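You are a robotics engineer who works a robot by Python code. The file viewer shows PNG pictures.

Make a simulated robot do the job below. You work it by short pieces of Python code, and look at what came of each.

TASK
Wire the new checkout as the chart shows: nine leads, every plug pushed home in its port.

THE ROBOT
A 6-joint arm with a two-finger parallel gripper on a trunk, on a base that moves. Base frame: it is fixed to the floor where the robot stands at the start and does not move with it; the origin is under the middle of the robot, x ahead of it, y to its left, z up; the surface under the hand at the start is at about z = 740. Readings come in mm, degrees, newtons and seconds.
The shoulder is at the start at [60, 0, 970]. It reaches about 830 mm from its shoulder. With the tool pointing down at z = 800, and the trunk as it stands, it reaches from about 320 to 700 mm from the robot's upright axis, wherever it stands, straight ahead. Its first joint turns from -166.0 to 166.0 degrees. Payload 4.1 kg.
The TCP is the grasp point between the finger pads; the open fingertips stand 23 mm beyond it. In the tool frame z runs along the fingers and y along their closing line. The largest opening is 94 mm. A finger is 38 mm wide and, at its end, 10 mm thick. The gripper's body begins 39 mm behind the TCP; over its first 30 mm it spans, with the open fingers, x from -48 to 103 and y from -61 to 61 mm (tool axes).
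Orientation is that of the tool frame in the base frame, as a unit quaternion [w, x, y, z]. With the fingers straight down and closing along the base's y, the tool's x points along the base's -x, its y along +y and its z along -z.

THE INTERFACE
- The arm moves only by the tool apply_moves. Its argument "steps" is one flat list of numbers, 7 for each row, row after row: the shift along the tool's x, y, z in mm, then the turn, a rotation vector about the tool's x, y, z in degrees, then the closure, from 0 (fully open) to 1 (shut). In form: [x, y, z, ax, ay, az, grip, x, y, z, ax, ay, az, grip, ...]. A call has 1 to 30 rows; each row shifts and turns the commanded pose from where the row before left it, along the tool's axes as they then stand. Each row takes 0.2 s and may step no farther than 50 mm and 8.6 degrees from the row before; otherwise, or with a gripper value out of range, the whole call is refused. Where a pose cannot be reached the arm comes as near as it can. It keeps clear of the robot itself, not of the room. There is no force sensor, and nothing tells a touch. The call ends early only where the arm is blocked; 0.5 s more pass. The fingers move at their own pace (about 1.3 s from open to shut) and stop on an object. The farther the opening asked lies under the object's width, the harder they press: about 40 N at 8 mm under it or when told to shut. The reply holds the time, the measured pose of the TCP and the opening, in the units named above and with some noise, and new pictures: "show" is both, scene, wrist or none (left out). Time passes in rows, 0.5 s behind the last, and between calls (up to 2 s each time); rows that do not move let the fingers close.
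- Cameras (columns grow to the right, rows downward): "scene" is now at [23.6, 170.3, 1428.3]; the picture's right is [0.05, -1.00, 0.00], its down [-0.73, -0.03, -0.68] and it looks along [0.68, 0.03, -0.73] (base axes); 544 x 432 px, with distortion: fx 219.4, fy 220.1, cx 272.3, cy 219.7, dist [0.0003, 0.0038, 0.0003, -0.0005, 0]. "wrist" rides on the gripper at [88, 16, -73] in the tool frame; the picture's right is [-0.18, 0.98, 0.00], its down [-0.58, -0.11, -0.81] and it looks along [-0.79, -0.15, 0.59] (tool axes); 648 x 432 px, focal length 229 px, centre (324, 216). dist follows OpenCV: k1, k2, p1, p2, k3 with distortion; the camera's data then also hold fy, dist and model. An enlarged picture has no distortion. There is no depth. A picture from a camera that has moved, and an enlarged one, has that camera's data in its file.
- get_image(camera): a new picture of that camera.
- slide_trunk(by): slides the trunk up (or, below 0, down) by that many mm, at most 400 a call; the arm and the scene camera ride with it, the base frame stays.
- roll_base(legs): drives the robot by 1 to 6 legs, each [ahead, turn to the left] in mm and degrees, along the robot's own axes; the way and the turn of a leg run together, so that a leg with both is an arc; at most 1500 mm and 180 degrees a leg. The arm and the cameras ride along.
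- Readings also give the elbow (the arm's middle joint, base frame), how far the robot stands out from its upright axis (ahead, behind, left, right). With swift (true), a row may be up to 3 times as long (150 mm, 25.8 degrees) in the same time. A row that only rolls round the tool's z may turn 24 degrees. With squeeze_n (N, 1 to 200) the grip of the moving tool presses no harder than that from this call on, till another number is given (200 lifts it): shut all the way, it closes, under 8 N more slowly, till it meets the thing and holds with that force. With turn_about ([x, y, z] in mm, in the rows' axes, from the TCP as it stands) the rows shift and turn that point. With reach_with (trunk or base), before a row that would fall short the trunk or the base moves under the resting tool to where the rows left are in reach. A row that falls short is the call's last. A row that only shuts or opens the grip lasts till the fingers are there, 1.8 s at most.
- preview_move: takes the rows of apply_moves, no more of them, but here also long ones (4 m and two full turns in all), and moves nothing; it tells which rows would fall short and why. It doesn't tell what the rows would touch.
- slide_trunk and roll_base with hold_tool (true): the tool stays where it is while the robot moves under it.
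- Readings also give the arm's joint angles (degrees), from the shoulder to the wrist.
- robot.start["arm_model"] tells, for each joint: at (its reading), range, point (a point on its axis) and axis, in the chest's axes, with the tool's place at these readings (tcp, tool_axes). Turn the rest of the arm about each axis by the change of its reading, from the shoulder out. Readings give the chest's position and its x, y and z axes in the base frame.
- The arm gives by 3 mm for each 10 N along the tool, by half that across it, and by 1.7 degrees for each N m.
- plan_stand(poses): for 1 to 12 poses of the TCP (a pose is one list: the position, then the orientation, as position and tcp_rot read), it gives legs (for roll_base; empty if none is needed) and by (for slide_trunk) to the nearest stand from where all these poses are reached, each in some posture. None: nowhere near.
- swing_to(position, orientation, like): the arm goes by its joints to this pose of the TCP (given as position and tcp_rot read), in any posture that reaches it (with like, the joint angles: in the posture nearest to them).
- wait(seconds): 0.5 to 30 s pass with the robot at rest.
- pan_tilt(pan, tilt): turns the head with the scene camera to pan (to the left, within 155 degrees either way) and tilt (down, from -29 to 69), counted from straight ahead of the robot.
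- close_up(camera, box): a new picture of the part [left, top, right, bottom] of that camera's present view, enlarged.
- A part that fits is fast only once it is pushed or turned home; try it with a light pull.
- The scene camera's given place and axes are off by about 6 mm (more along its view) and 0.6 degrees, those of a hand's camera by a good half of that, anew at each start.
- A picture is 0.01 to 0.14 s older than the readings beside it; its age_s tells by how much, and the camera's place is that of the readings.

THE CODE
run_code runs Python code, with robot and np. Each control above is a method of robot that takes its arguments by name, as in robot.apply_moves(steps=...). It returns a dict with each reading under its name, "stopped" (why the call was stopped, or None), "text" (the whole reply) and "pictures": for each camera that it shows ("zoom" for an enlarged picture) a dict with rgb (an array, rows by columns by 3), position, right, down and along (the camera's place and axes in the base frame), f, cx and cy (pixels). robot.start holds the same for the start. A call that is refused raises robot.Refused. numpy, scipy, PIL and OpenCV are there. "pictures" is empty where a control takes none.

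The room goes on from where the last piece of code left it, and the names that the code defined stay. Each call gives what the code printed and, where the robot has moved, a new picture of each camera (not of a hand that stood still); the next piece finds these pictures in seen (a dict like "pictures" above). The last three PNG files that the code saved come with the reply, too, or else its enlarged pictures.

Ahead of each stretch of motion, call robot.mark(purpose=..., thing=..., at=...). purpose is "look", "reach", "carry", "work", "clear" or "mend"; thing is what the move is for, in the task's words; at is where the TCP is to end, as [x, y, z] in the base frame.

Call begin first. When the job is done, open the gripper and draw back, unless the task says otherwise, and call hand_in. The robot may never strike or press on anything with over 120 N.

Request:
begin()

```text
The code runs in /workdir/runs/start0.
time: 0.0
position: [424.4, -70.1, 1154.8]
tcp_rot: [0.0, 0.0, 1.0, 0.0]
finger_gap: 94.0
joint angles: [10.8, -0.1, 0.0, 88.0, 0.0, 92.1, -10.8]
elbow: [94.0, -8.5, 1280.6]
trunk travel left (down, up): [-400.0, 190.0]
robot x, y, heading: [-2.5, 0.4, 0.0]
stands out: [472.0, 255.0, 280.0, 268.0]
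chest position: [-0.4, -0.2, 969.4]
chest axes: [[1.0, 0.0, 0.0], [0.0, 1.0, 0.0], [0.0, 0.0, 1.0]]
head pan, tilt: [2.6, 47.0]
at 0 s; pictures: scene, wrist
```

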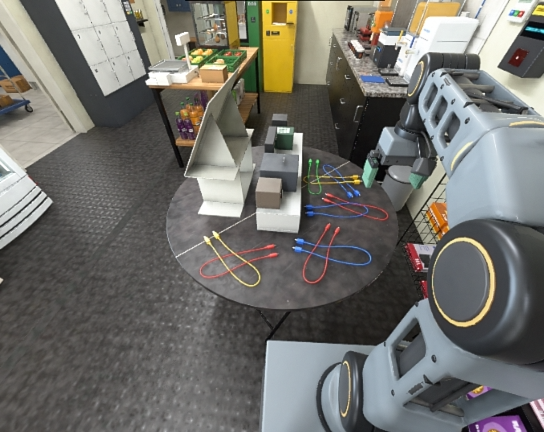

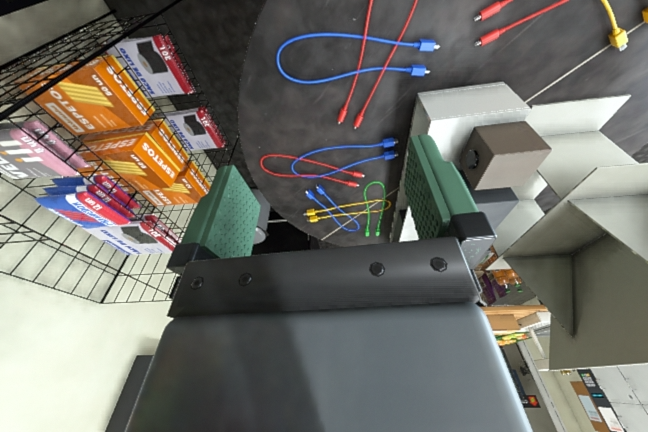

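```python
import cv2, json
from PIL import Image
print(robot.start.keys())
for k,v in robot.start.items():
    if k not in ('pictures',): print(k, v)
for k,v in robot.start['pictures'].items():
    print(k, {a:(b if a!='rgb' else b.shape) for a,b in v.items()})
r=robot.close_up(camera='scene', box=[160,60,410,260])
print(r['text'])
Image.fromarray(r['pictures']['zoom']['rgb']).save('a.png')
r=robot.close_up(camera='scene', box=[240,100,330,240])
Image.fromarray(r['pictures']['zoom']['rgb']).save('b.png')
r=robot.close_up(camera='scene', box=[270,140,410,300])
Image.fromarray(r['pictures']['zoom']['rgb']).save('c.png')
print({a:(b if a!='rgb' else b.shape) for a,b in r['pictures']['zoom'].items()})
```

```text
dict_keys(['stopped', 'text', 'time', 'position', 'tcp_rot', 'finger_gap', 'joint angles', 'elbow', 'trunk travel left (down, up)', 'robot x, y, heading', 'stands out', 'chest position', 'chest axes', 'head pan, tilt', 'pictures', 'arm_model'])
stopped None
text time: 0.0
position: [424.4, -70.1, 1154.8]
tcp_rot: [0.0, 0.0, 1.0, 0.0]
finger_gap: 94.0
joint angles: [10.8, -0.1, 0.0, 88.0, 0.0, 92.1, -10.8]
elbow: [94.0, -8.5, 1280.6]
trunk travel left (down, up): [-400.0, 190.0]
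robot x, y, heading: [-2.5, 0.4, 0.0]
stands out: [472.0, 255.0, 280.0, 268.0]
chest position: [-0.4, -0.2, 969.4]
chest axes: [[1.0, 0.0, 0.0], [0.0, 1.0, 0.0], [0.0, 0.0, 1.0]]
head pan, tilt: [2.6, 47.0]
time 0.0
position [424.4, -70.1, 1154.8]
tcp_rot [0.0, 0.0, 1.0, 0.0]
finger_gap 94.0
joint angles [10.8, -0.1, 0.0, 88.0, 0.0, 92.1, -10.8]
elbow [94.0, -8.5, 1280.6]
trunk travel left (down, up) [-400.0, 190.0]
robot x, y, heading [-2.5, 0.4, 0.0]
stands out [472.0, 255.0, 280.0, 268.0]
chest position [-0.4, -0.2, 969.4]
chest axes [[1.0, 0.0, 0.0], [0.0, 1.0, 0.0], [0.0, 0.0, 1.0]]
head pan, tilt [2.6, 47.0]
arm_model {'at': [10.82, -0.11, 0.0, 87.97, -0.02, 92.13, -10.79], 'range': [[-164.0, 164.0], [-84.0, 118.0], [0.0, 0.0], [2.0, 147.0], [-164.0, 164.0], [-115.0, 115.0], [-172.0, 172.0]], 'point': [[60.0, 0.0, -160.8], [60.0, 0.0, 0.1], [59.8, 0.0, 93.7], [95.0, -6.7, 312.3], [199.5, -26.7, 352.5], [424.3, -69.7, 361.1], [424.3, -69.7, 291.1]], 'axis': [[0.0, 0.0, -1.0], [0.1878, 0.9822, 0.0], [0.0, 0.0, 0.0], [0.1878, 0.9822, 0.0], [0.9815, -0.1876, 0.0374], [0.1878, 0.9822, -0.0003], [0.0001, -0.0003, -1.0]], 'slides': [False, False, False, False, False, False, False], 'tcp': [424.3, -69.8, 184.1], 'tool_axes': [[-1.0, 0.0006, -0.0001], [0.0006, 1.0, -0.0003], [0.0001, -0.0003, -1.0]]}
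scene {'position': array([  23.6,  170.3, 1428.3]), 'right': array([ 0.0452, -0.999 ,  0.    ]), 'down': array([-0.7304, -0.0331, -0.6822]), 'along': array([ 0.6815,  0.0308, -0.7312]), 'f': 219.4, 'cx': 272.3, 'cy': 219.7, 'fy': 220.1, 'dist': array([ 0.0003,  0.0038,  0.0003, -0.0005,  0.    ]), 'model': 'radial', 'age_s': 0.141, 'rgb': (432, 544, 3)}
wrist {'position': array([ 337.3,  -52.1, 1226.4]), 'right': array([1.852e-01, 9.827e-01, 2.000e-04]), 'down': array([ 0.5805, -0.1096,  0.8068]), 'along': array([ 0.7929, -0.1493, -0.5907]), 'f': 228.7, 'cx': 324.0, 'cy': 216.0, 'age_s': 0.12, 'rgb': (432, 648, 3)}
2.18 times; it has an f, cx and cy of its own
{'position': array([  23.6,  170.3, 1428.3]), 'right': array([ 0.0452, -0.999 ,  0.    ]), 'down': array([-0.7304, -0.0331, -0.6822]), 'along': array([ 0.6815,  0.0308, -0.7312]), 'f': 598.4, 'cx': 87.2, 'cy': 216.7, 'age_s': 0.141, 'rgb': (435, 544, 3)}
at 0 s; pictures: a.png, b.png, c.png
```

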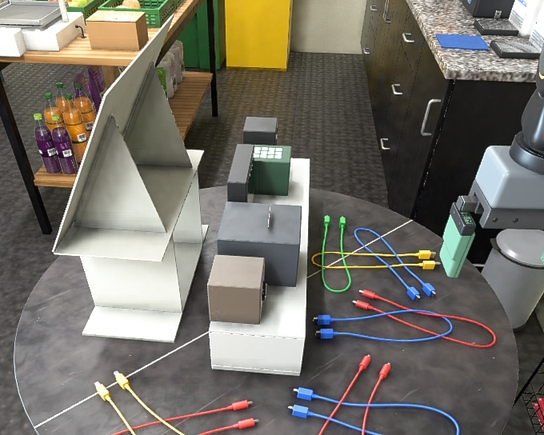

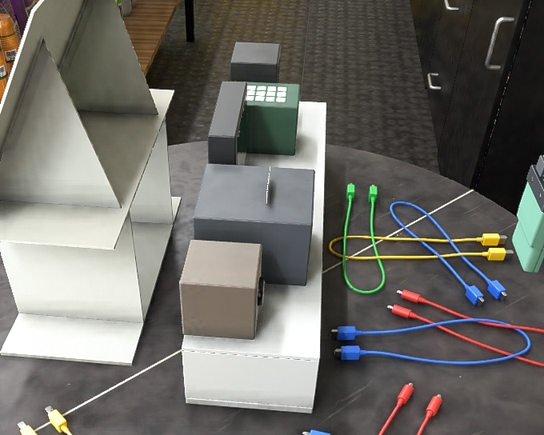

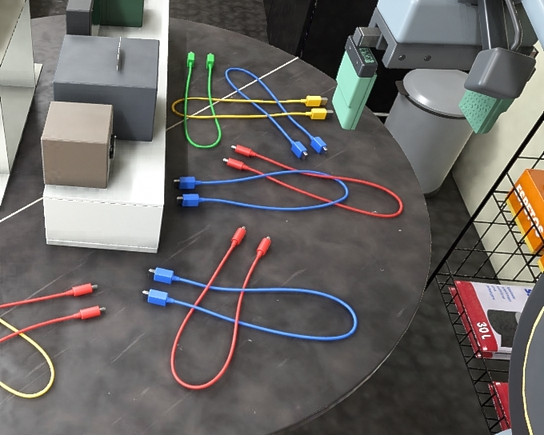

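```python
def zoom(cam, box, name, scale=1):
    r=robot.close_up(camera=cam, box=box)
    p=r['pictures']['zoom']
    im=Image.fromarray(p['rgb'])
    if scale!=1: im=im.resize((int(im.width*scale),int(im.height*scale)),Image.LANCZOS)
    im.save(name)
    return p
z1=zoom('wrist',[380,40,648,380],'a.png',2)
z2=zoom('wrist',[230,0,460,260],'b.png',2)
z3=zoom('scene',[0,0,544,432],'c.png',2)
```

```text
at 0 s; pictures: a.png, b.png, c.png
```

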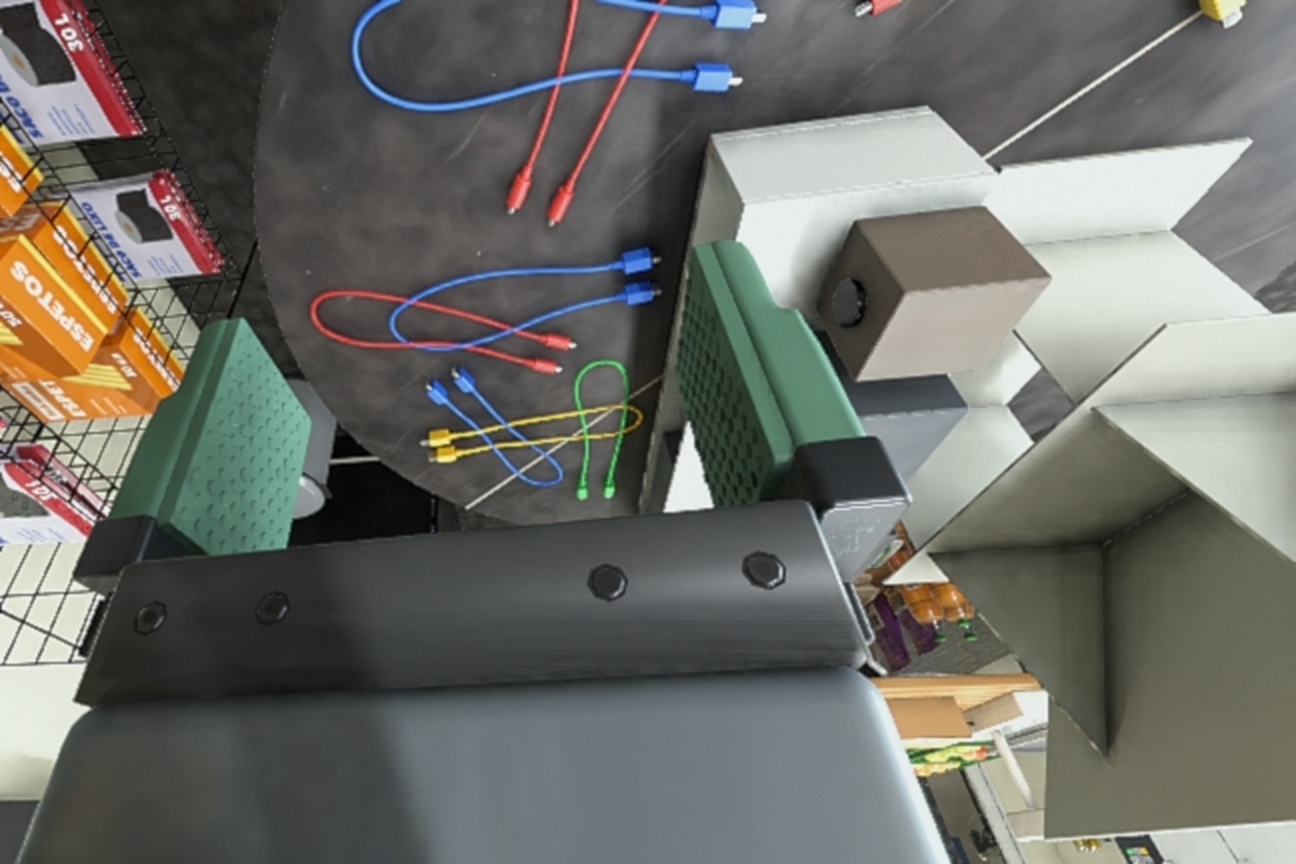

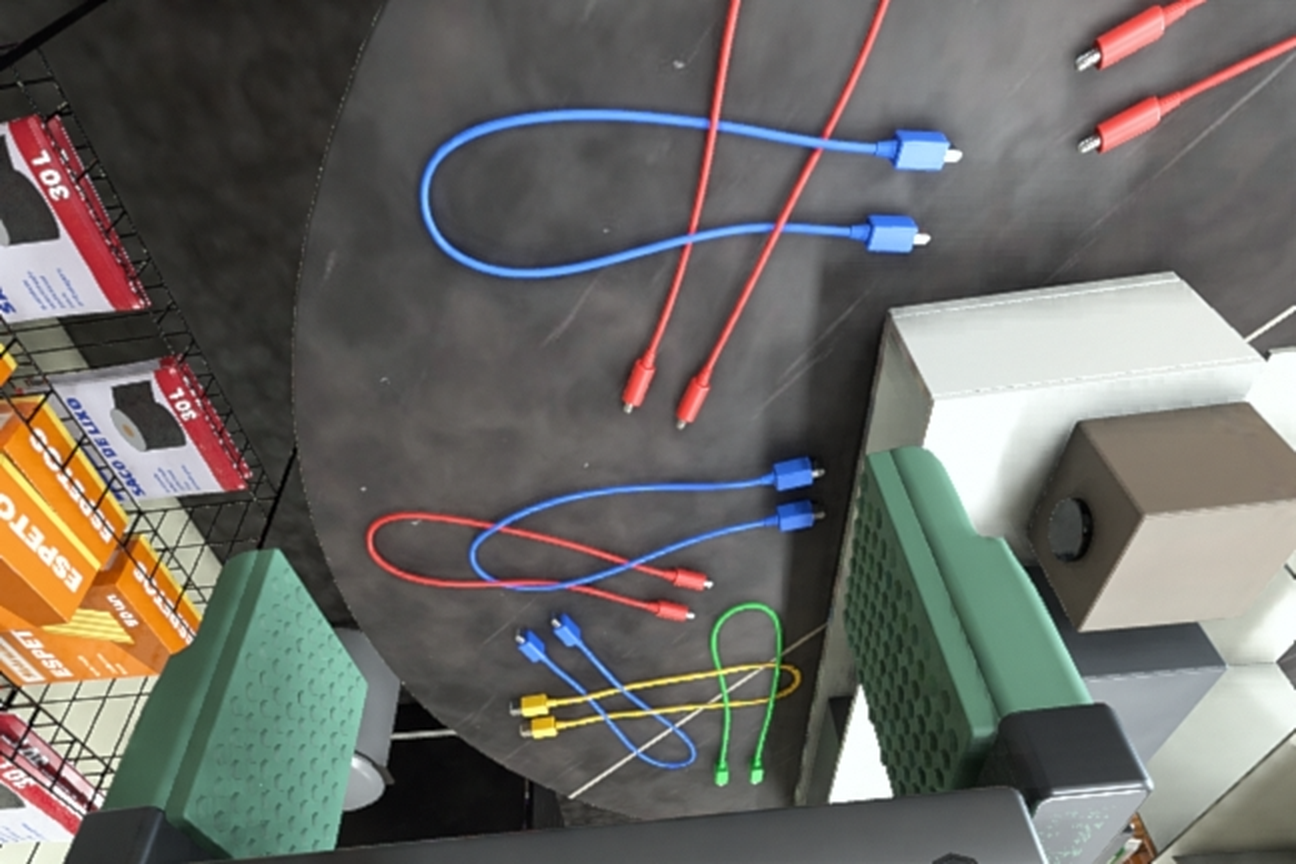

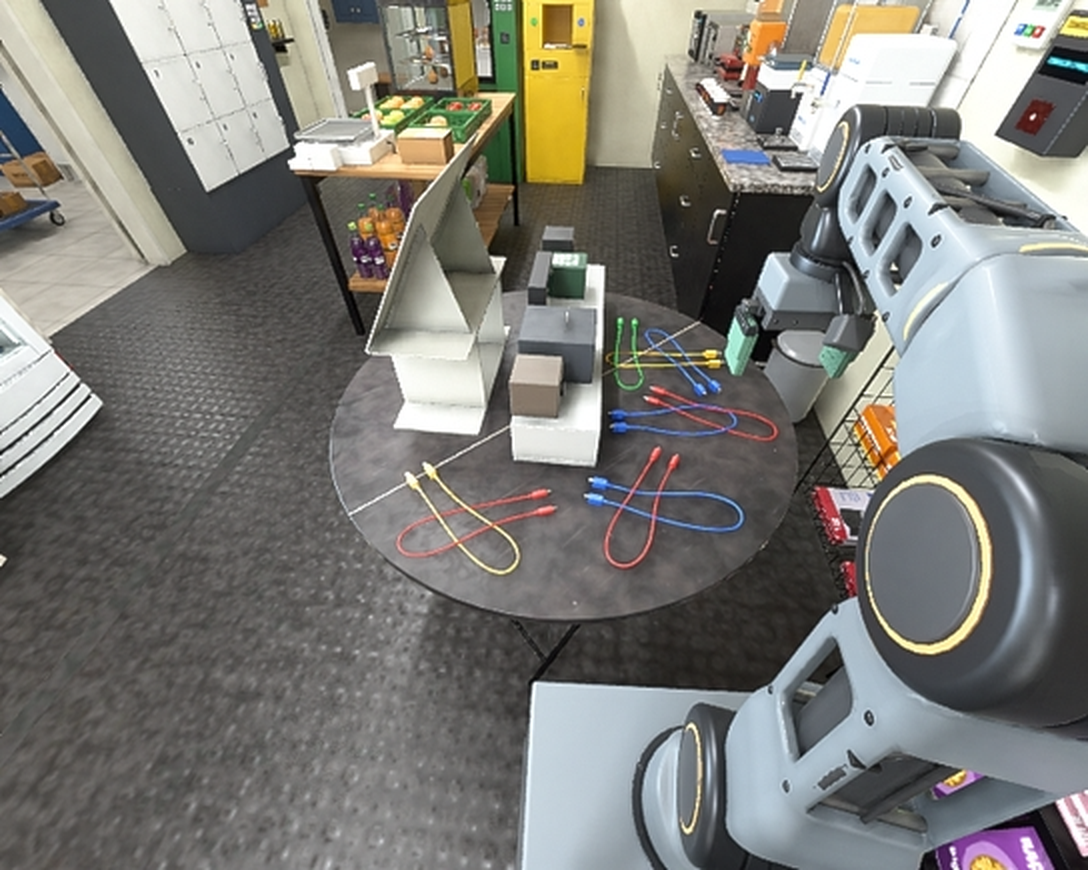

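```python
def ray(p,u,v):
    f=p['f']; fy=p.get('fy',f)
    x=(u-p['cx'])/f; y=(v-p['cy'])/fy
    if 'dist' in p and p['dist'] is not None:
        K=np.array([[f,0,p['cx']],[0,fy,p['cy']],[0,0,1.]])
        x,y=cv2.undistortPoints(np.array([[[u,v]]],float),K,np.array(p['dist'],float)).ravel()
    d=np.array(p['right'])*x+np.array(p['down'])*y+np.array(p['along'])
    return np.array(p['position'],float), d/np.linalg.norm(d)
def onz(p,u,v,z=740):
    o,d=ray(p,u,v); return o+d*(z-o[2])/d[2]
def proj(p,P):
    P=np.asarray(P,float); d=P-np.array(p['position'])
    x=d@np.array(p['right']); y=d@np.array(p['down']); z=d@np.array(p['along'])
    x=x/z;y=y/z
    f=p['f']; fy=p.get('fy',f)
    if 'dist' in p and p['dist'] is not None:
        k1,k2,p1,p2,k3=p['dist']; r2=x*x+y*y
        s=1+k1*r2+k2*r2*r2+k3*r2**3
        x,y=x*s+2*p1*x*y+p2*(r2+2*x*x), y*s+p1*(r2+2*y*y)+2*p2*x*y
    return np.stack([p['cx']+f*x,p['cy']+fy*y],-1)
def tri(obs):
    A=np.zeros((3,3));b=np.zeros(3)
    for p,u,v in obs:
        o,d=ray(p,u,v); M=np.eye(3)-np.outer(d,d); A+=M;b+=M@o
    P=np.linalg.solve(A,b)
    res=[np.linalg.norm(np.cross(P-ray(p,u,v)[0],ray(p,u,v)[1])) for p,u,v in obs]
    return P,np.round(res,1)
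np.set_printoptions(precision=1,suppress=True,linewidth=160)
S0=robot.start['pictures']['scene']; W0=robot.start['pictures']['wrist']
pts={'edgeL':(331,440),'edgeN':(570,619),'edgeR':(797,460),'edgeF':(640,297),'e2':(400,560),'e3':(740,570),
'plinth nl':(513,459),'plinth nr':(596,466),'stand nl':(394,426),'stand nr':(480,433),'stand fr':(510,328),
'y1':(412,480),'y2':(430,470),'r1':(541,494),'r2':(546,510),'b1':(598,482),'b2':(595,499),'r3':(656,455),'r4':(673,461),'b3':(620,414),'b4':(620,427),'g1':(620,322),'g2':(635,323),'y3':(711,354),'y4':(713,363),'b5':(700,389),'b6':(714,387),'r5':(657,390),'r6':(650,400)}
for k,(u,v) in pts.items(): print(k,onz(S0,u/2,v/2))
for k,(u,v) in {'rack':(820,520),'bin':(790,420),'cab':(700,330),'tableleg':(362,335),'freezer':(100,410),'freezer2':(0,495),'locker':(190,252),'base':(535,683)}.items(): print(k,onz(S0,u/2,v/2,0))
```

```text
edgeL [642.8 656.  740. ]
edgeN [287.  142.6 740. ]
edgeR [ 631.  -321.8  740. ]
edgeF [1274.6  -66.8  740. ]
e2 [373.5 433.2 740. ]
e3 [ 381.2 -142.3  740. ]
plinth nl [607.2 261.8 740. ]
plinth nr [596.3  91.7 740. ]
stand nl [690.4 533.1 740. ]
stand nr [677.7 340.5 740. ]
stand fr [1086.8  315.6  740. ]
y1 [544.1 455.9 740. ]
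y2 [570.8 426.  740. ]
r1 [521.8 199.7 740. ]
r2 [485.8 188.6 740. ]
b1 [555.7  89.1 740. ]
b2 [514.9  96.4 740. ]
r3 [631.5 -33.9 740. ]
r4 [616.7 -66.7 740. ]
b3 [751.3  32.  740. ]
b4 [709.9  35.  740. ]
g1 [1131.7    4.7  740. ]
g2 [1128.5  -37.6  740. ]
y3 [ 989.7 -222.6  740. ]
y4 [ 951.1 -219.6  740. ]
b5 [ 847.  -166.3  740. ]
b6 [ 856.  -201.6  740. ]
r5 [838.6 -62.6 740. ]
r6 [801.9 -41.6 740. ]
rack [ 985.2 -834.7    0. ]
bin [1529.3 -902.7    0. ]
cab [2259.6 -630.8    0. ]
tableleg [2120.2 1309.1    0. ]
freezer [1449.9 2335.6    0. ]
freezer2 [ 960.  2362.8    0. ]
locker [3113.1 2916.3    0. ]
base [380.2 214.4   0. ]
at 0 s; pictures: none, as the robot has not moved
```

```python
z1=zoom('wrist',[370,90,500,260],'a.png',2)
z2=zoom('scene',[180,70,290,220],'b.png',2)
z3=zoom('scene',[240,105,330,200],'c.png',2)
```

```text
at 0 s; pictures: a.png, b.png, c.png
```

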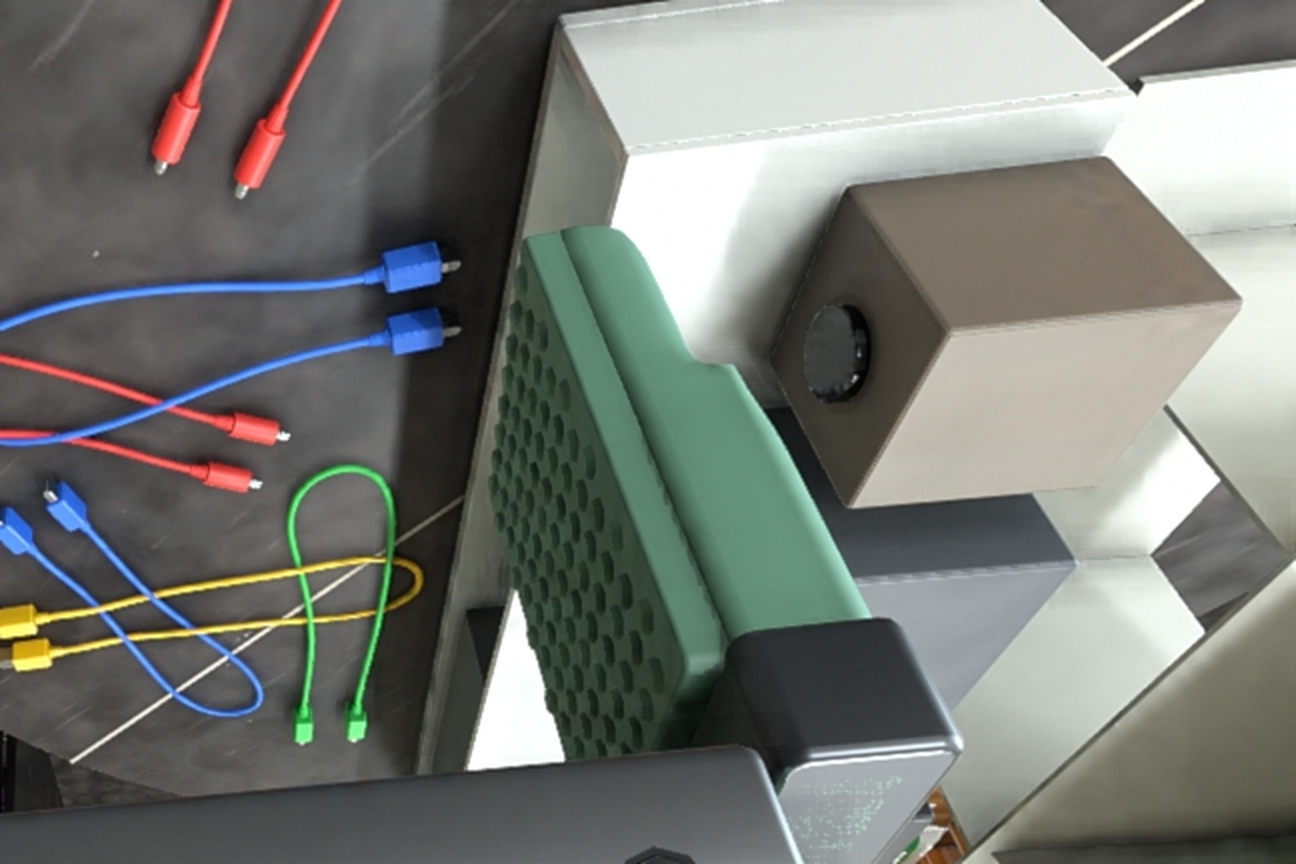

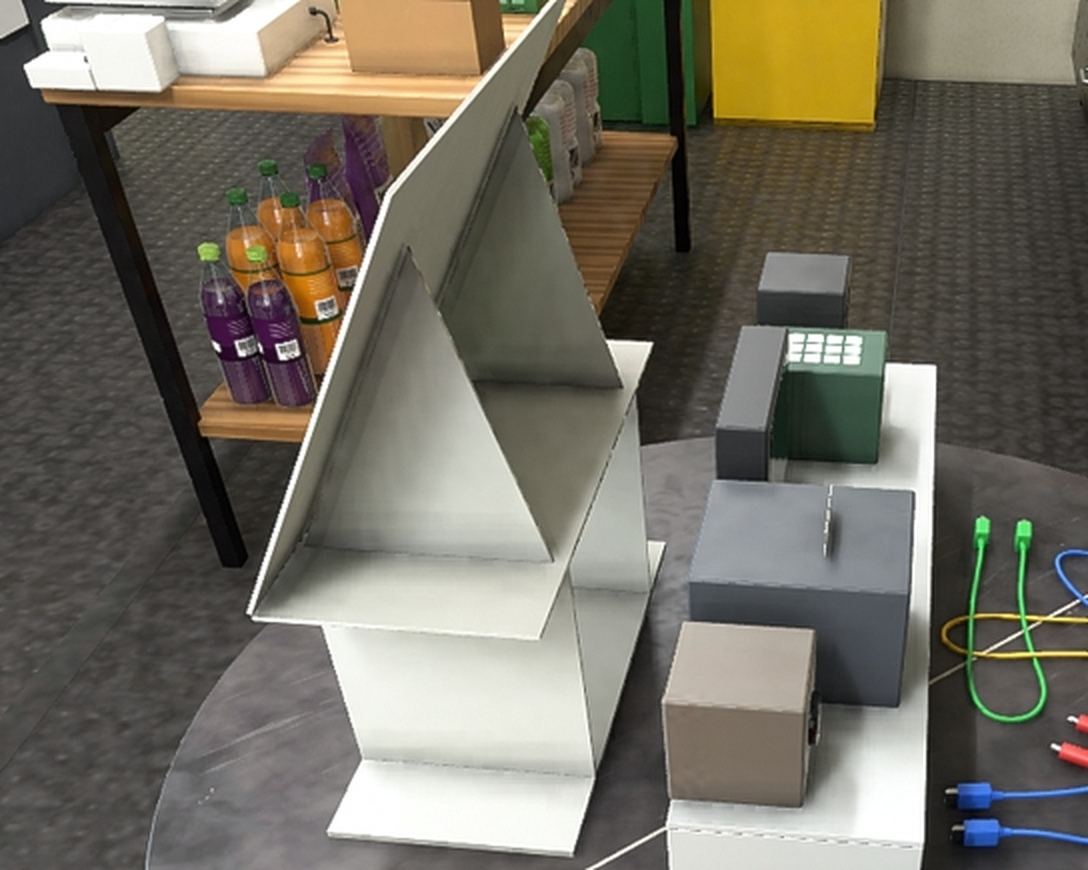

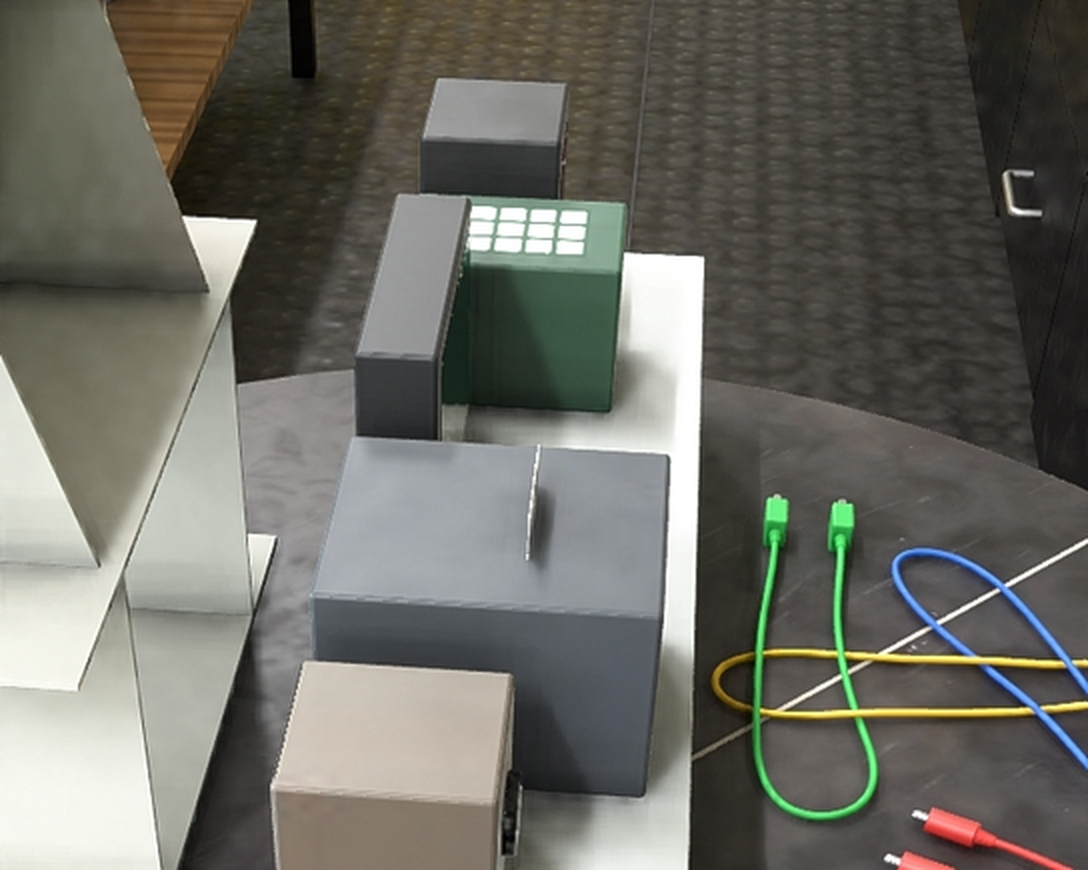

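```python
robot.mark(purpose='look', thing='the way round the table to the chart', at=[424,-70,1155])
r=robot.pan_tilt(pan=95,tilt=50)
print(r['text'])
SL=r['pictures']['scene']
Image.fromarray(SL['rgb']).resize((1088,864),Image.LANCZOS).save('a.png')
```

```text
time: 2.1
position: [424.4, -70.2, 1154.8]
tcp_rot: [0.0, 0.0, 1.0, 0.0]
finger_gap: 94.0
joint angles: [10.8, -0.1, 0.0, 88.0, 0.0, 92.1, -10.8]
elbow: [94.0, -8.5, 1280.6]
trunk travel left (down, up): [-400.0, 190.0]
robot x, y, heading: [-2.5, 0.4, 0.0]
stands out: [472.0, 255.0, 268.0, 268.0]
chest position: [-0.4, -0.2, 969.4]
chest axes: [[1.0, 0.0, 0.0], [0.0, 1.0, 0.0], [0.0, 0.0, 1.0]]
head pan, tilt: [95.0, 50.0]
at 2 s; pictures: scene, wrist, a.png
```

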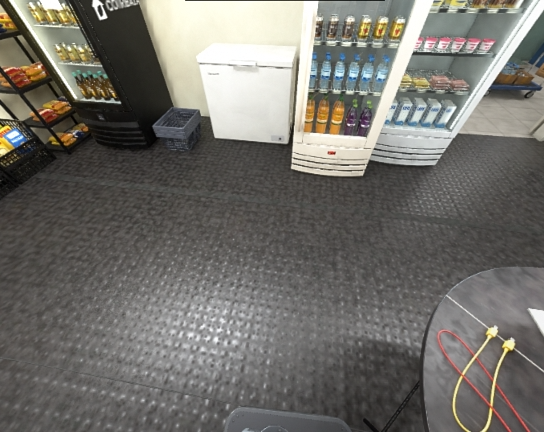

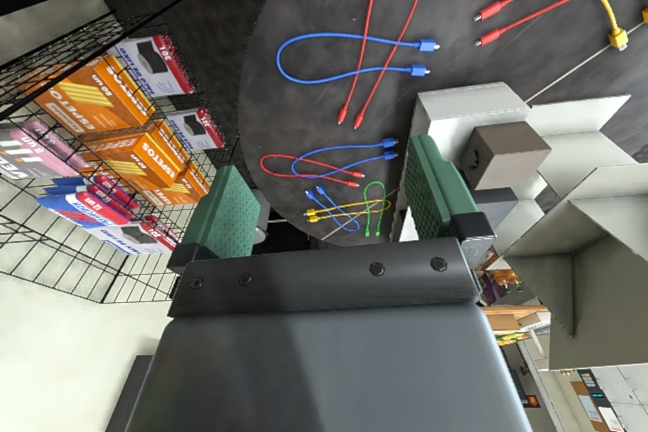

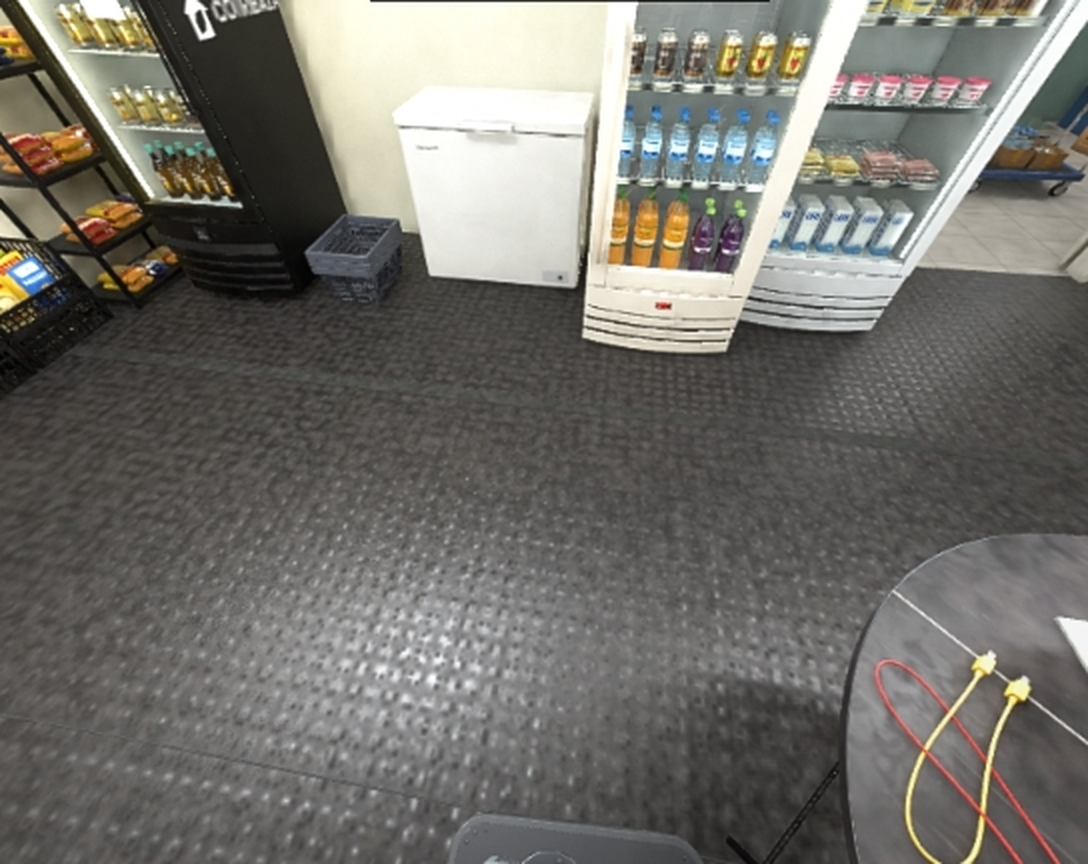

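```python
for k,(u,v) in {'foot':(730,842),'foot2':(765,860),'fridge':(650,352),'fridge2':(870,331),'crate':(0,385)}.items(): print(k,onz(SL,u/2,v/2,0))
for k,(u,v) in {'e':(845,720),'e2':(893,592),'e3':(1040,535)}.items(): print(k,onz(SL,u/2,v/2,740))
for z in (0,300,600): print(onz(S0,470,425,z), onz(S0,410,250,z))
r=robot.pan_tilt(pan=-140,tilt=60)
SR=r['pictures']['scene']
Image.fromarray(SR['rgb']).resize((1088,864),Image.LANCZOS).save('a.png')
print({a:b for a,b in SR.items() if a!='rgb'})
```

```text
foot [380.2 227.3   0. ]
foot2 [455.9 203.5   0. ]
fridge [ 312.3 2057.6    0. ]
fridge2 [1492.3 2335.8    0. ]
crate [-2732.   1544.9     0. ]
e [321.2 371.6 740. ]
e2 [456.6 554.6 740. ]
e3 [747. 680. 740.]
[  74.  -765.5    0. ] [1078.7 -869.9    0. ]
[  63.4 -568.9  300. ] [ 857.1 -651.4  300. ]
[  52.8 -372.4  600. ] [ 635.5 -432.9  600. ]
{'position': array([-113.3,  121.9, 1410.7]), 'right': array([-0.6,  0.8,  0. ]), 'down': array([ 0.7,  0.6, -0.5]), 'along': array([-0.4, -0.3, -0.9]), 'f': 219.4, 'cx': 272.3, 'cy': 219.7, 'fy': 220.1, 'dist': array([ 0.,  0.,  0., -0.,  0.]), 'model': 'radial', 'age_s': 0.138}
at 6 s; pictures: scene, wrist, a.png
```

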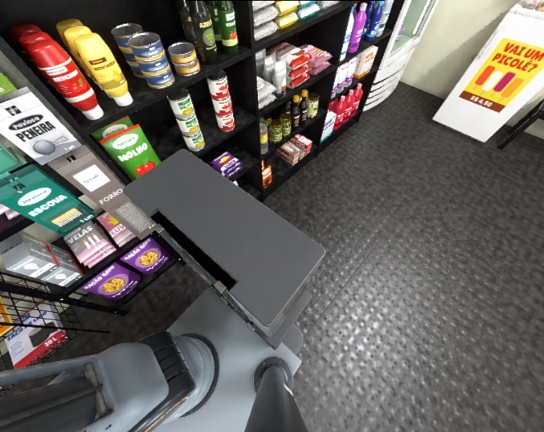

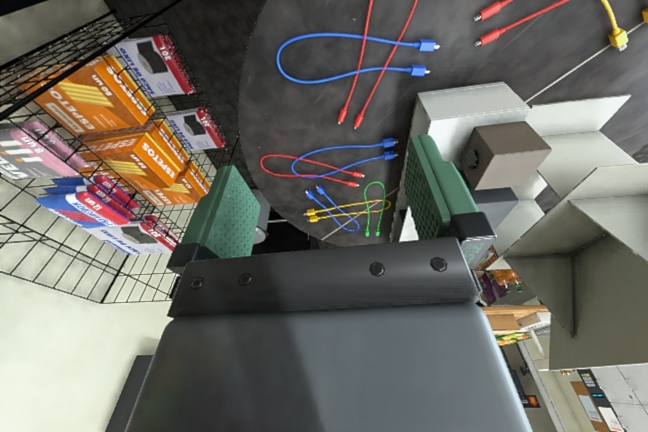

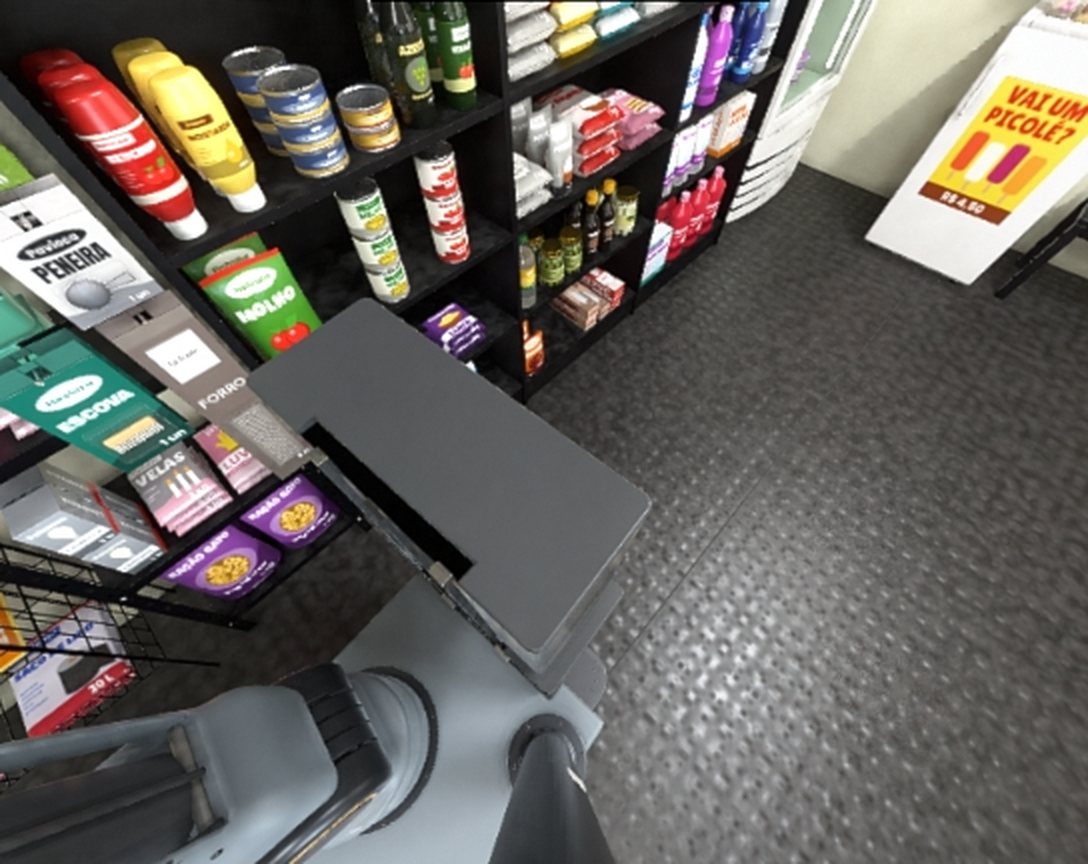

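```python
for k,(u,v) in {'shelf':(527,402),'shelf2':(637,312),'rackfoot':(250,626),'rf2':(220,664),'low shelf':(360,520),'sign':(965,280)}.items(): print(k,onz(SR,u/2,v/2,0),onz(SR,u/2,v/2,150))
W1=seen['wrist']
# chart top near corner
print(tri([(S0,206,106.5),(W0,380+1047/1296*268*1.0,40+837/864*340)]))
print({a:b for a,b in z1.items() if a!='rgb'})
for z in (1100,1150,1200,1250): print(onz(S0,206,106.5,z),onz(S0,236,70,z))
print(onz(S0,184,176.5,900),onz(S0,184,176.5,950))
```

```text
shelf [-820.4 -559.     0. ] [-745.3 -486.6  150. ]
shelf2 [-1500.1  -501.5     0. ] [-1352.6  -435.2   150. ]
rackfoot [ 315.9 -661.5    0. ] [ 270.3 -578.2  150. ]
rf2 [ 425.5 -636.8    0. ] [ 368.2 -556.1  150. ]
low shelf [-100.5 -674.1    0. ] [-101.8 -589.5  150. ]
sign [-2651.8   557.8     0. ] [-2381.9   511.5   150. ]
(array([ 931.2,  417.3, 1156.8]), array([73.7, 73.7]))
{'position': array([ 337.3,  -52.1, 1226.4]), 'right': array([0.2, 1. , 0. ]), 'down': array([ 0.6, -0.1,  0.8]), 'along': array([ 0.8, -0.1, -0.6]), 'f': 581.3, 'cx': 41.9, 'cy': 320.2, 'age_s': 0.12}
[ 923.9  471.7 1100. ] [1460.3  438.1 1100. ]
[ 786.8  425.8 1150. ] [1241.5  397.3 1150. ]
[ 649.7  379.9 1200. ] [1022.7  356.5 1200. ]
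[ 512.6  334.  1250. ] [ 803.9  315.8 1250. ]
[737.  558.6 900. ] [669.5 521.9 950. ]
at 6 s; pictures: none, as the robot has not moved
```

```python
from scipy.spatial.transform import Rotation as Rot, Slerp
def q2R(q): return Rot.from_quat([q[1],q[2],q[3],q[0]]).as_matrix()
def R2q(R):
    q=Rot.from_matrix(R).as_quat(); return [float(q[3]),float(q[0]),float(q[1]),float(q[2])]
def Rz(a): return Rot.from_euler('z',a,degrees=True).as_matrix()
def Ry(a): return Rot.from_euler('y',a,degrees=True).as_matrix()
def Rx(a): return Rot.from_euler('x',a,degrees=True).as_matrix()
RD=np.diag([-1.,1,-1])
def Rtool(yaw,tilt=0,roll=0):
    # yaw: heading of the tool's -x; tilt>0: fingers lean forward toward that heading
    return Rz(yaw)@Rx(roll)@Ry(-tilt)@RD
class St: pass
st=St(); st.P=np.array(r['position']); st.R=q2R(r['tcp_rot']); st.g=0.0; st.last=r
def upd(r,resync=False):
    st.last=r; st.mP=np.array(r['position'],float); st.mR=q2R(r['tcp_rot'])
    if resync: st.P=st.mP.copy(); st.R=st.mR.copy()
upd(r,True)
def path_rows(wps,vmax=45,wmax=8.0,P0=None,R0=None,g0=None):
    # wps: list of (P,R,g[,vmax]); returns list of poses
    P=st.P if P0 is None else P0; R=st.R if R0 is None else R0; g=st.g if g0 is None else g0
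    out=[]
    for w in wps:
        P1=np.array(w[0],float); R1=R if w[1] is None else w[1]; g1=g if w[2] is None else w[2]
        v=w[3] if len(w)>3 else vmax
        rv=Rot.from_matrix(R.T@R1).as_rotvec()
        n=max(1,int(np.ceil(max(np.linalg.norm(P1-P)/v,np.degrees(np.linalg.norm(rv))/wmax)-1e-9)))
        for i in range(1,n+1):
            t=i/n
            out.append((P+(P1-P)*t,R@Rot.from_rotvec(rv*t).as_matrix(),g1))
        P,R,g=P1,R1,g1
    return out
def to_steps(poses,P,R):
    s=[]
    for P1,R1,g in poses:
        s+=list(R.T@(P1-P))+list(np.degrees(Rot.from_matrix(R.T@R1).as_rotvec()))+[g]
        P,R=P1,R1
    return [float(x) for x in s]
def run_poses(poses,show='none',**kw):
    r=None
    for i in range(0,len(poses),30):
        ch=poses[i:i+30]
        r=robot.apply_moves(steps=to_steps(ch,st.P,st.R),show=show if i+30>=len(poses) else 'none',**kw)
        st.P,st.R,st.g=ch[-1][0].copy(),ch[-1][1].copy(),ch[-1][2]
        upd(r)
        if r['stopped']:
            print('STOPPED',r['stopped']); print(r['text']); upd(r,True); return r
    return r
def err():
    return st.mP-st.P, np.degrees(Rot.from_matrix(st.mR@st.R.T).as_rotvec())
def go(wps,vmax=45,wmax=8.0,show='none',**kw):
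    r=run_poses(path_rows(wps,vmax,wmax),show,**kw)
    e=err()
    print('t',r['time'],'pos',r['position'],'err',e[0],e[1],'gap',r['finger_gap'],'J',r['joint angles'])
    return r
def prev(wps):
    poses=[(np.array(w[0],float),w[1],st.g) for w in wps]
    r=robot.preview_move(steps=to_steps(poses,st.P,st.R)); print(r['text']); return r
print(Rtool(0,30))
robot.mark(purpose='look', thing='the ports on the open side of the checkout', at=[660,-170,1000])
prev([([660,-170,1000],Rtool(60,15))])
```

```text
[[-0.9  0.   0.5]
 [ 0.   1.   0. ]
 [-0.5  0.  -0.9]]
every row is in reach
at 6 s; pictures: scene, wrist
```

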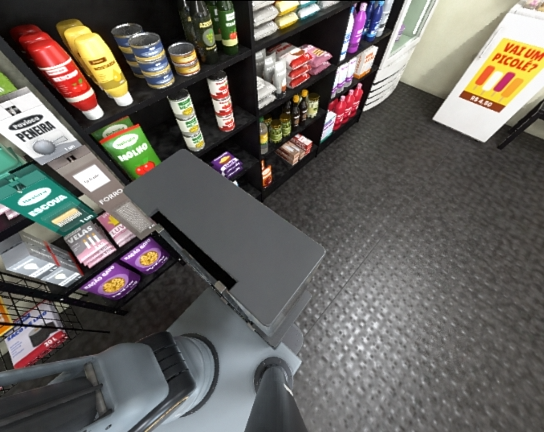

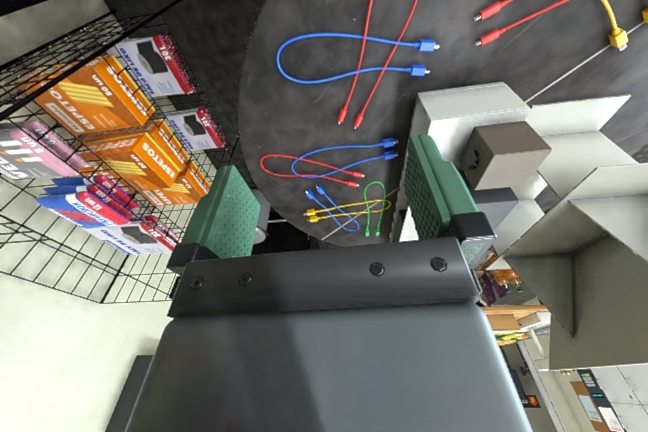

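```python
r=robot.pan_tilt(pan=0,tilt=45)
r=go([([680,-150,990],Rtool(65,20),0)],show='both')
W1=r['pictures']['wrist']; S1=r['pictures']['scene']
z=zoom('wrist',[100,0,600,280],'a.png',2)
```

```text
t 11.0 pos [676.5, -151.3, 992.2] err [-3.5 -1.3  2.2] [-0.3 -0.  -0.9] gap 94.0 J [19.1, 65.8, 0.0, 14.1, 19.7, 97.2, -80.3]
at 11 s; pictures: scene, wrist, a.png
```

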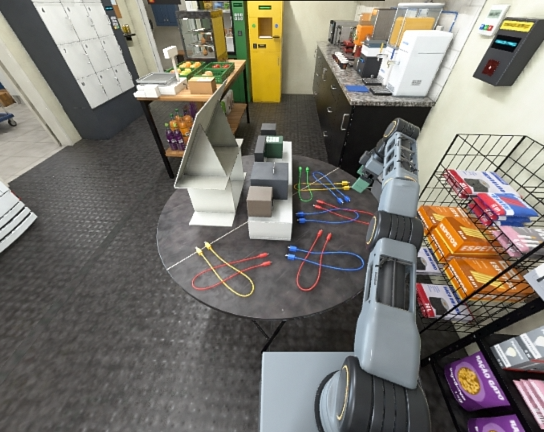

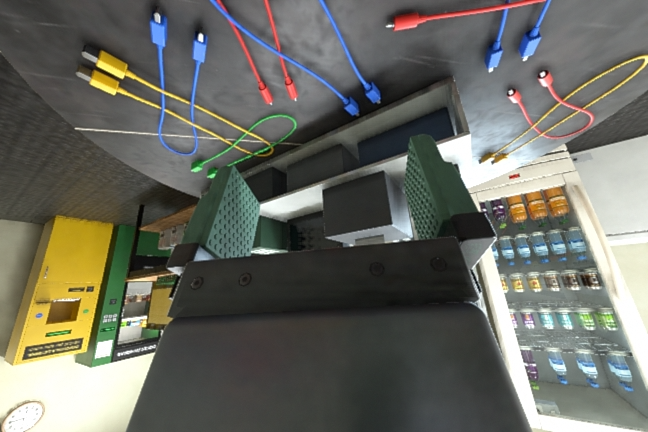

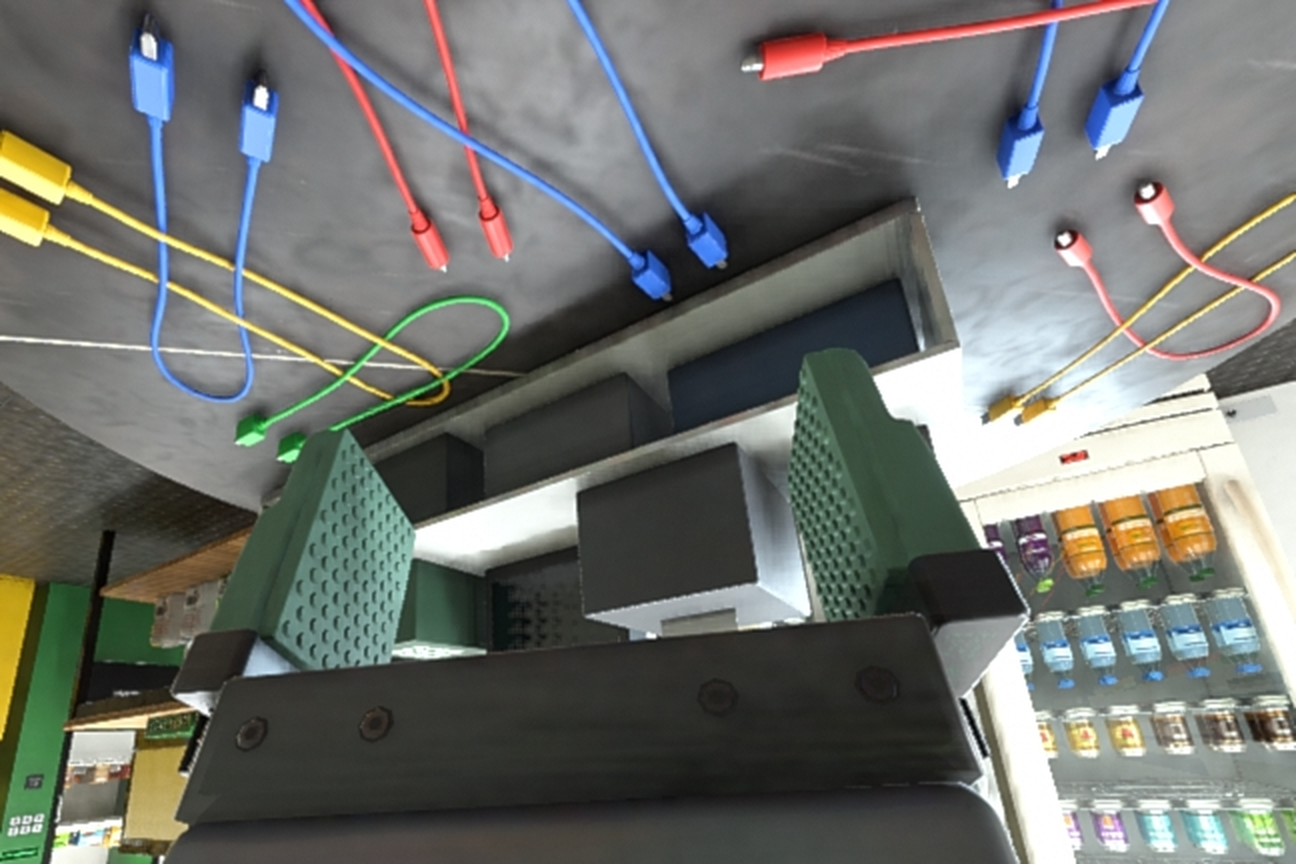

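```python
robot.mark(purpose='clear', thing='the hand, drawn in for driving', at=[380,-70,1160])
r=go([([380,-70,1160],Rtool(0,0),0)])
robot.mark(purpose='look', thing='the chart and the ports', at=[40,1010,1160])
r=robot.roll_base(legs=[[-40,90],[680,0]])
print(r['text']); upd(r,True)
r=robot.pan_tilt(pan=-112,tilt=30); upd(r,True)
S2=r['pictures']['scene']
print(S2['position'])
uv=proj(S2,[850,330,900]); print(uv)
z=zoom('scene',[int(uv[0]-90),int(uv[1]-80),int(uv[0]+90),int(uv[1]+64)],'a.png',2)
```

```text
t 13.6 pos [377.3, -68.0, 1162.1] err [-2.7  2.   2.1] [-0.3  0.  -0.6] gap 94.0 J [11.9, -8.6, 0.0, 95.1, -0.3, 93.3, -11.3]
time: 21.1
position: [51.9, 1047.3, 1162.5]
tcp_rot: [0.001, -0.7, 0.714, -0.002]
finger_gap: 94.0
joint angles: [11.9, -8.4, 0.0, 94.8, -0.2, 93.6, -11.4]
elbow: [-20.9, 721.8, 1280.3]
trunk travel left (down, up): [-398.0, 192.0]
robot x, y, heading: [-17.0, 672.3, 89.4]
stands out: [426.0, 257.0, 276.0, 268.0]
chest position: [-18.0, 671.0, 967.7]
chest axes: [[0.0091, 1.0, -0.0002], [-1.0, 0.0091, -0.0001], [-0.0001, 0.0003, 1.0]]
head pan, tilt: [-0.1, 45.0]
[ -97.5  575.3 1453.3]
[245.6 218.4]
at 23 s; pictures: scene, wrist, a.png
```

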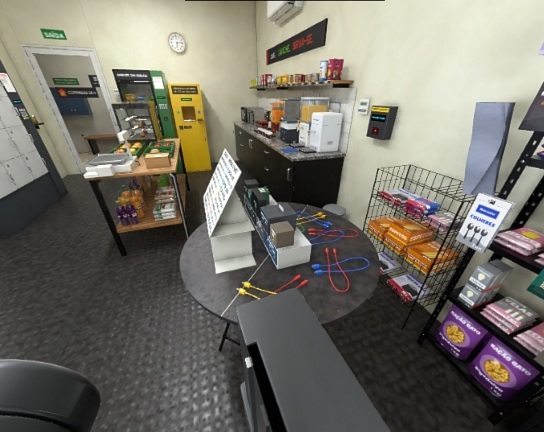

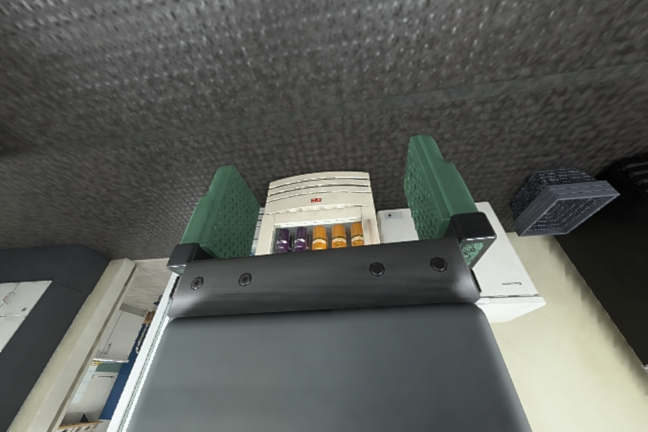

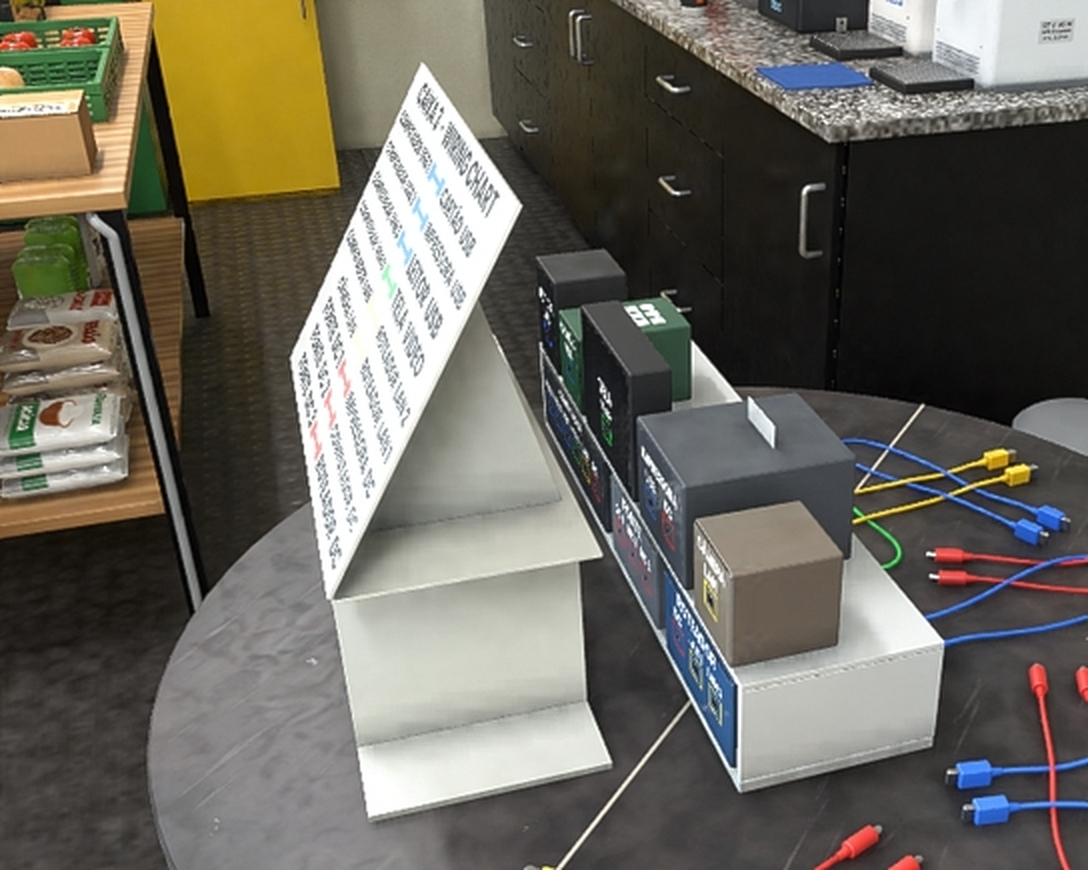

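```python
za=zoom('scene',[190,140,280,215],'a.png',2)
zb=zoom('scene',[225,175,315,272],'b.png',2)
zc=zoom('scene',[190,205,280,280],'c.png',2)
```

```text
at 23 s; pictures: a.png, b.png, c.png
```

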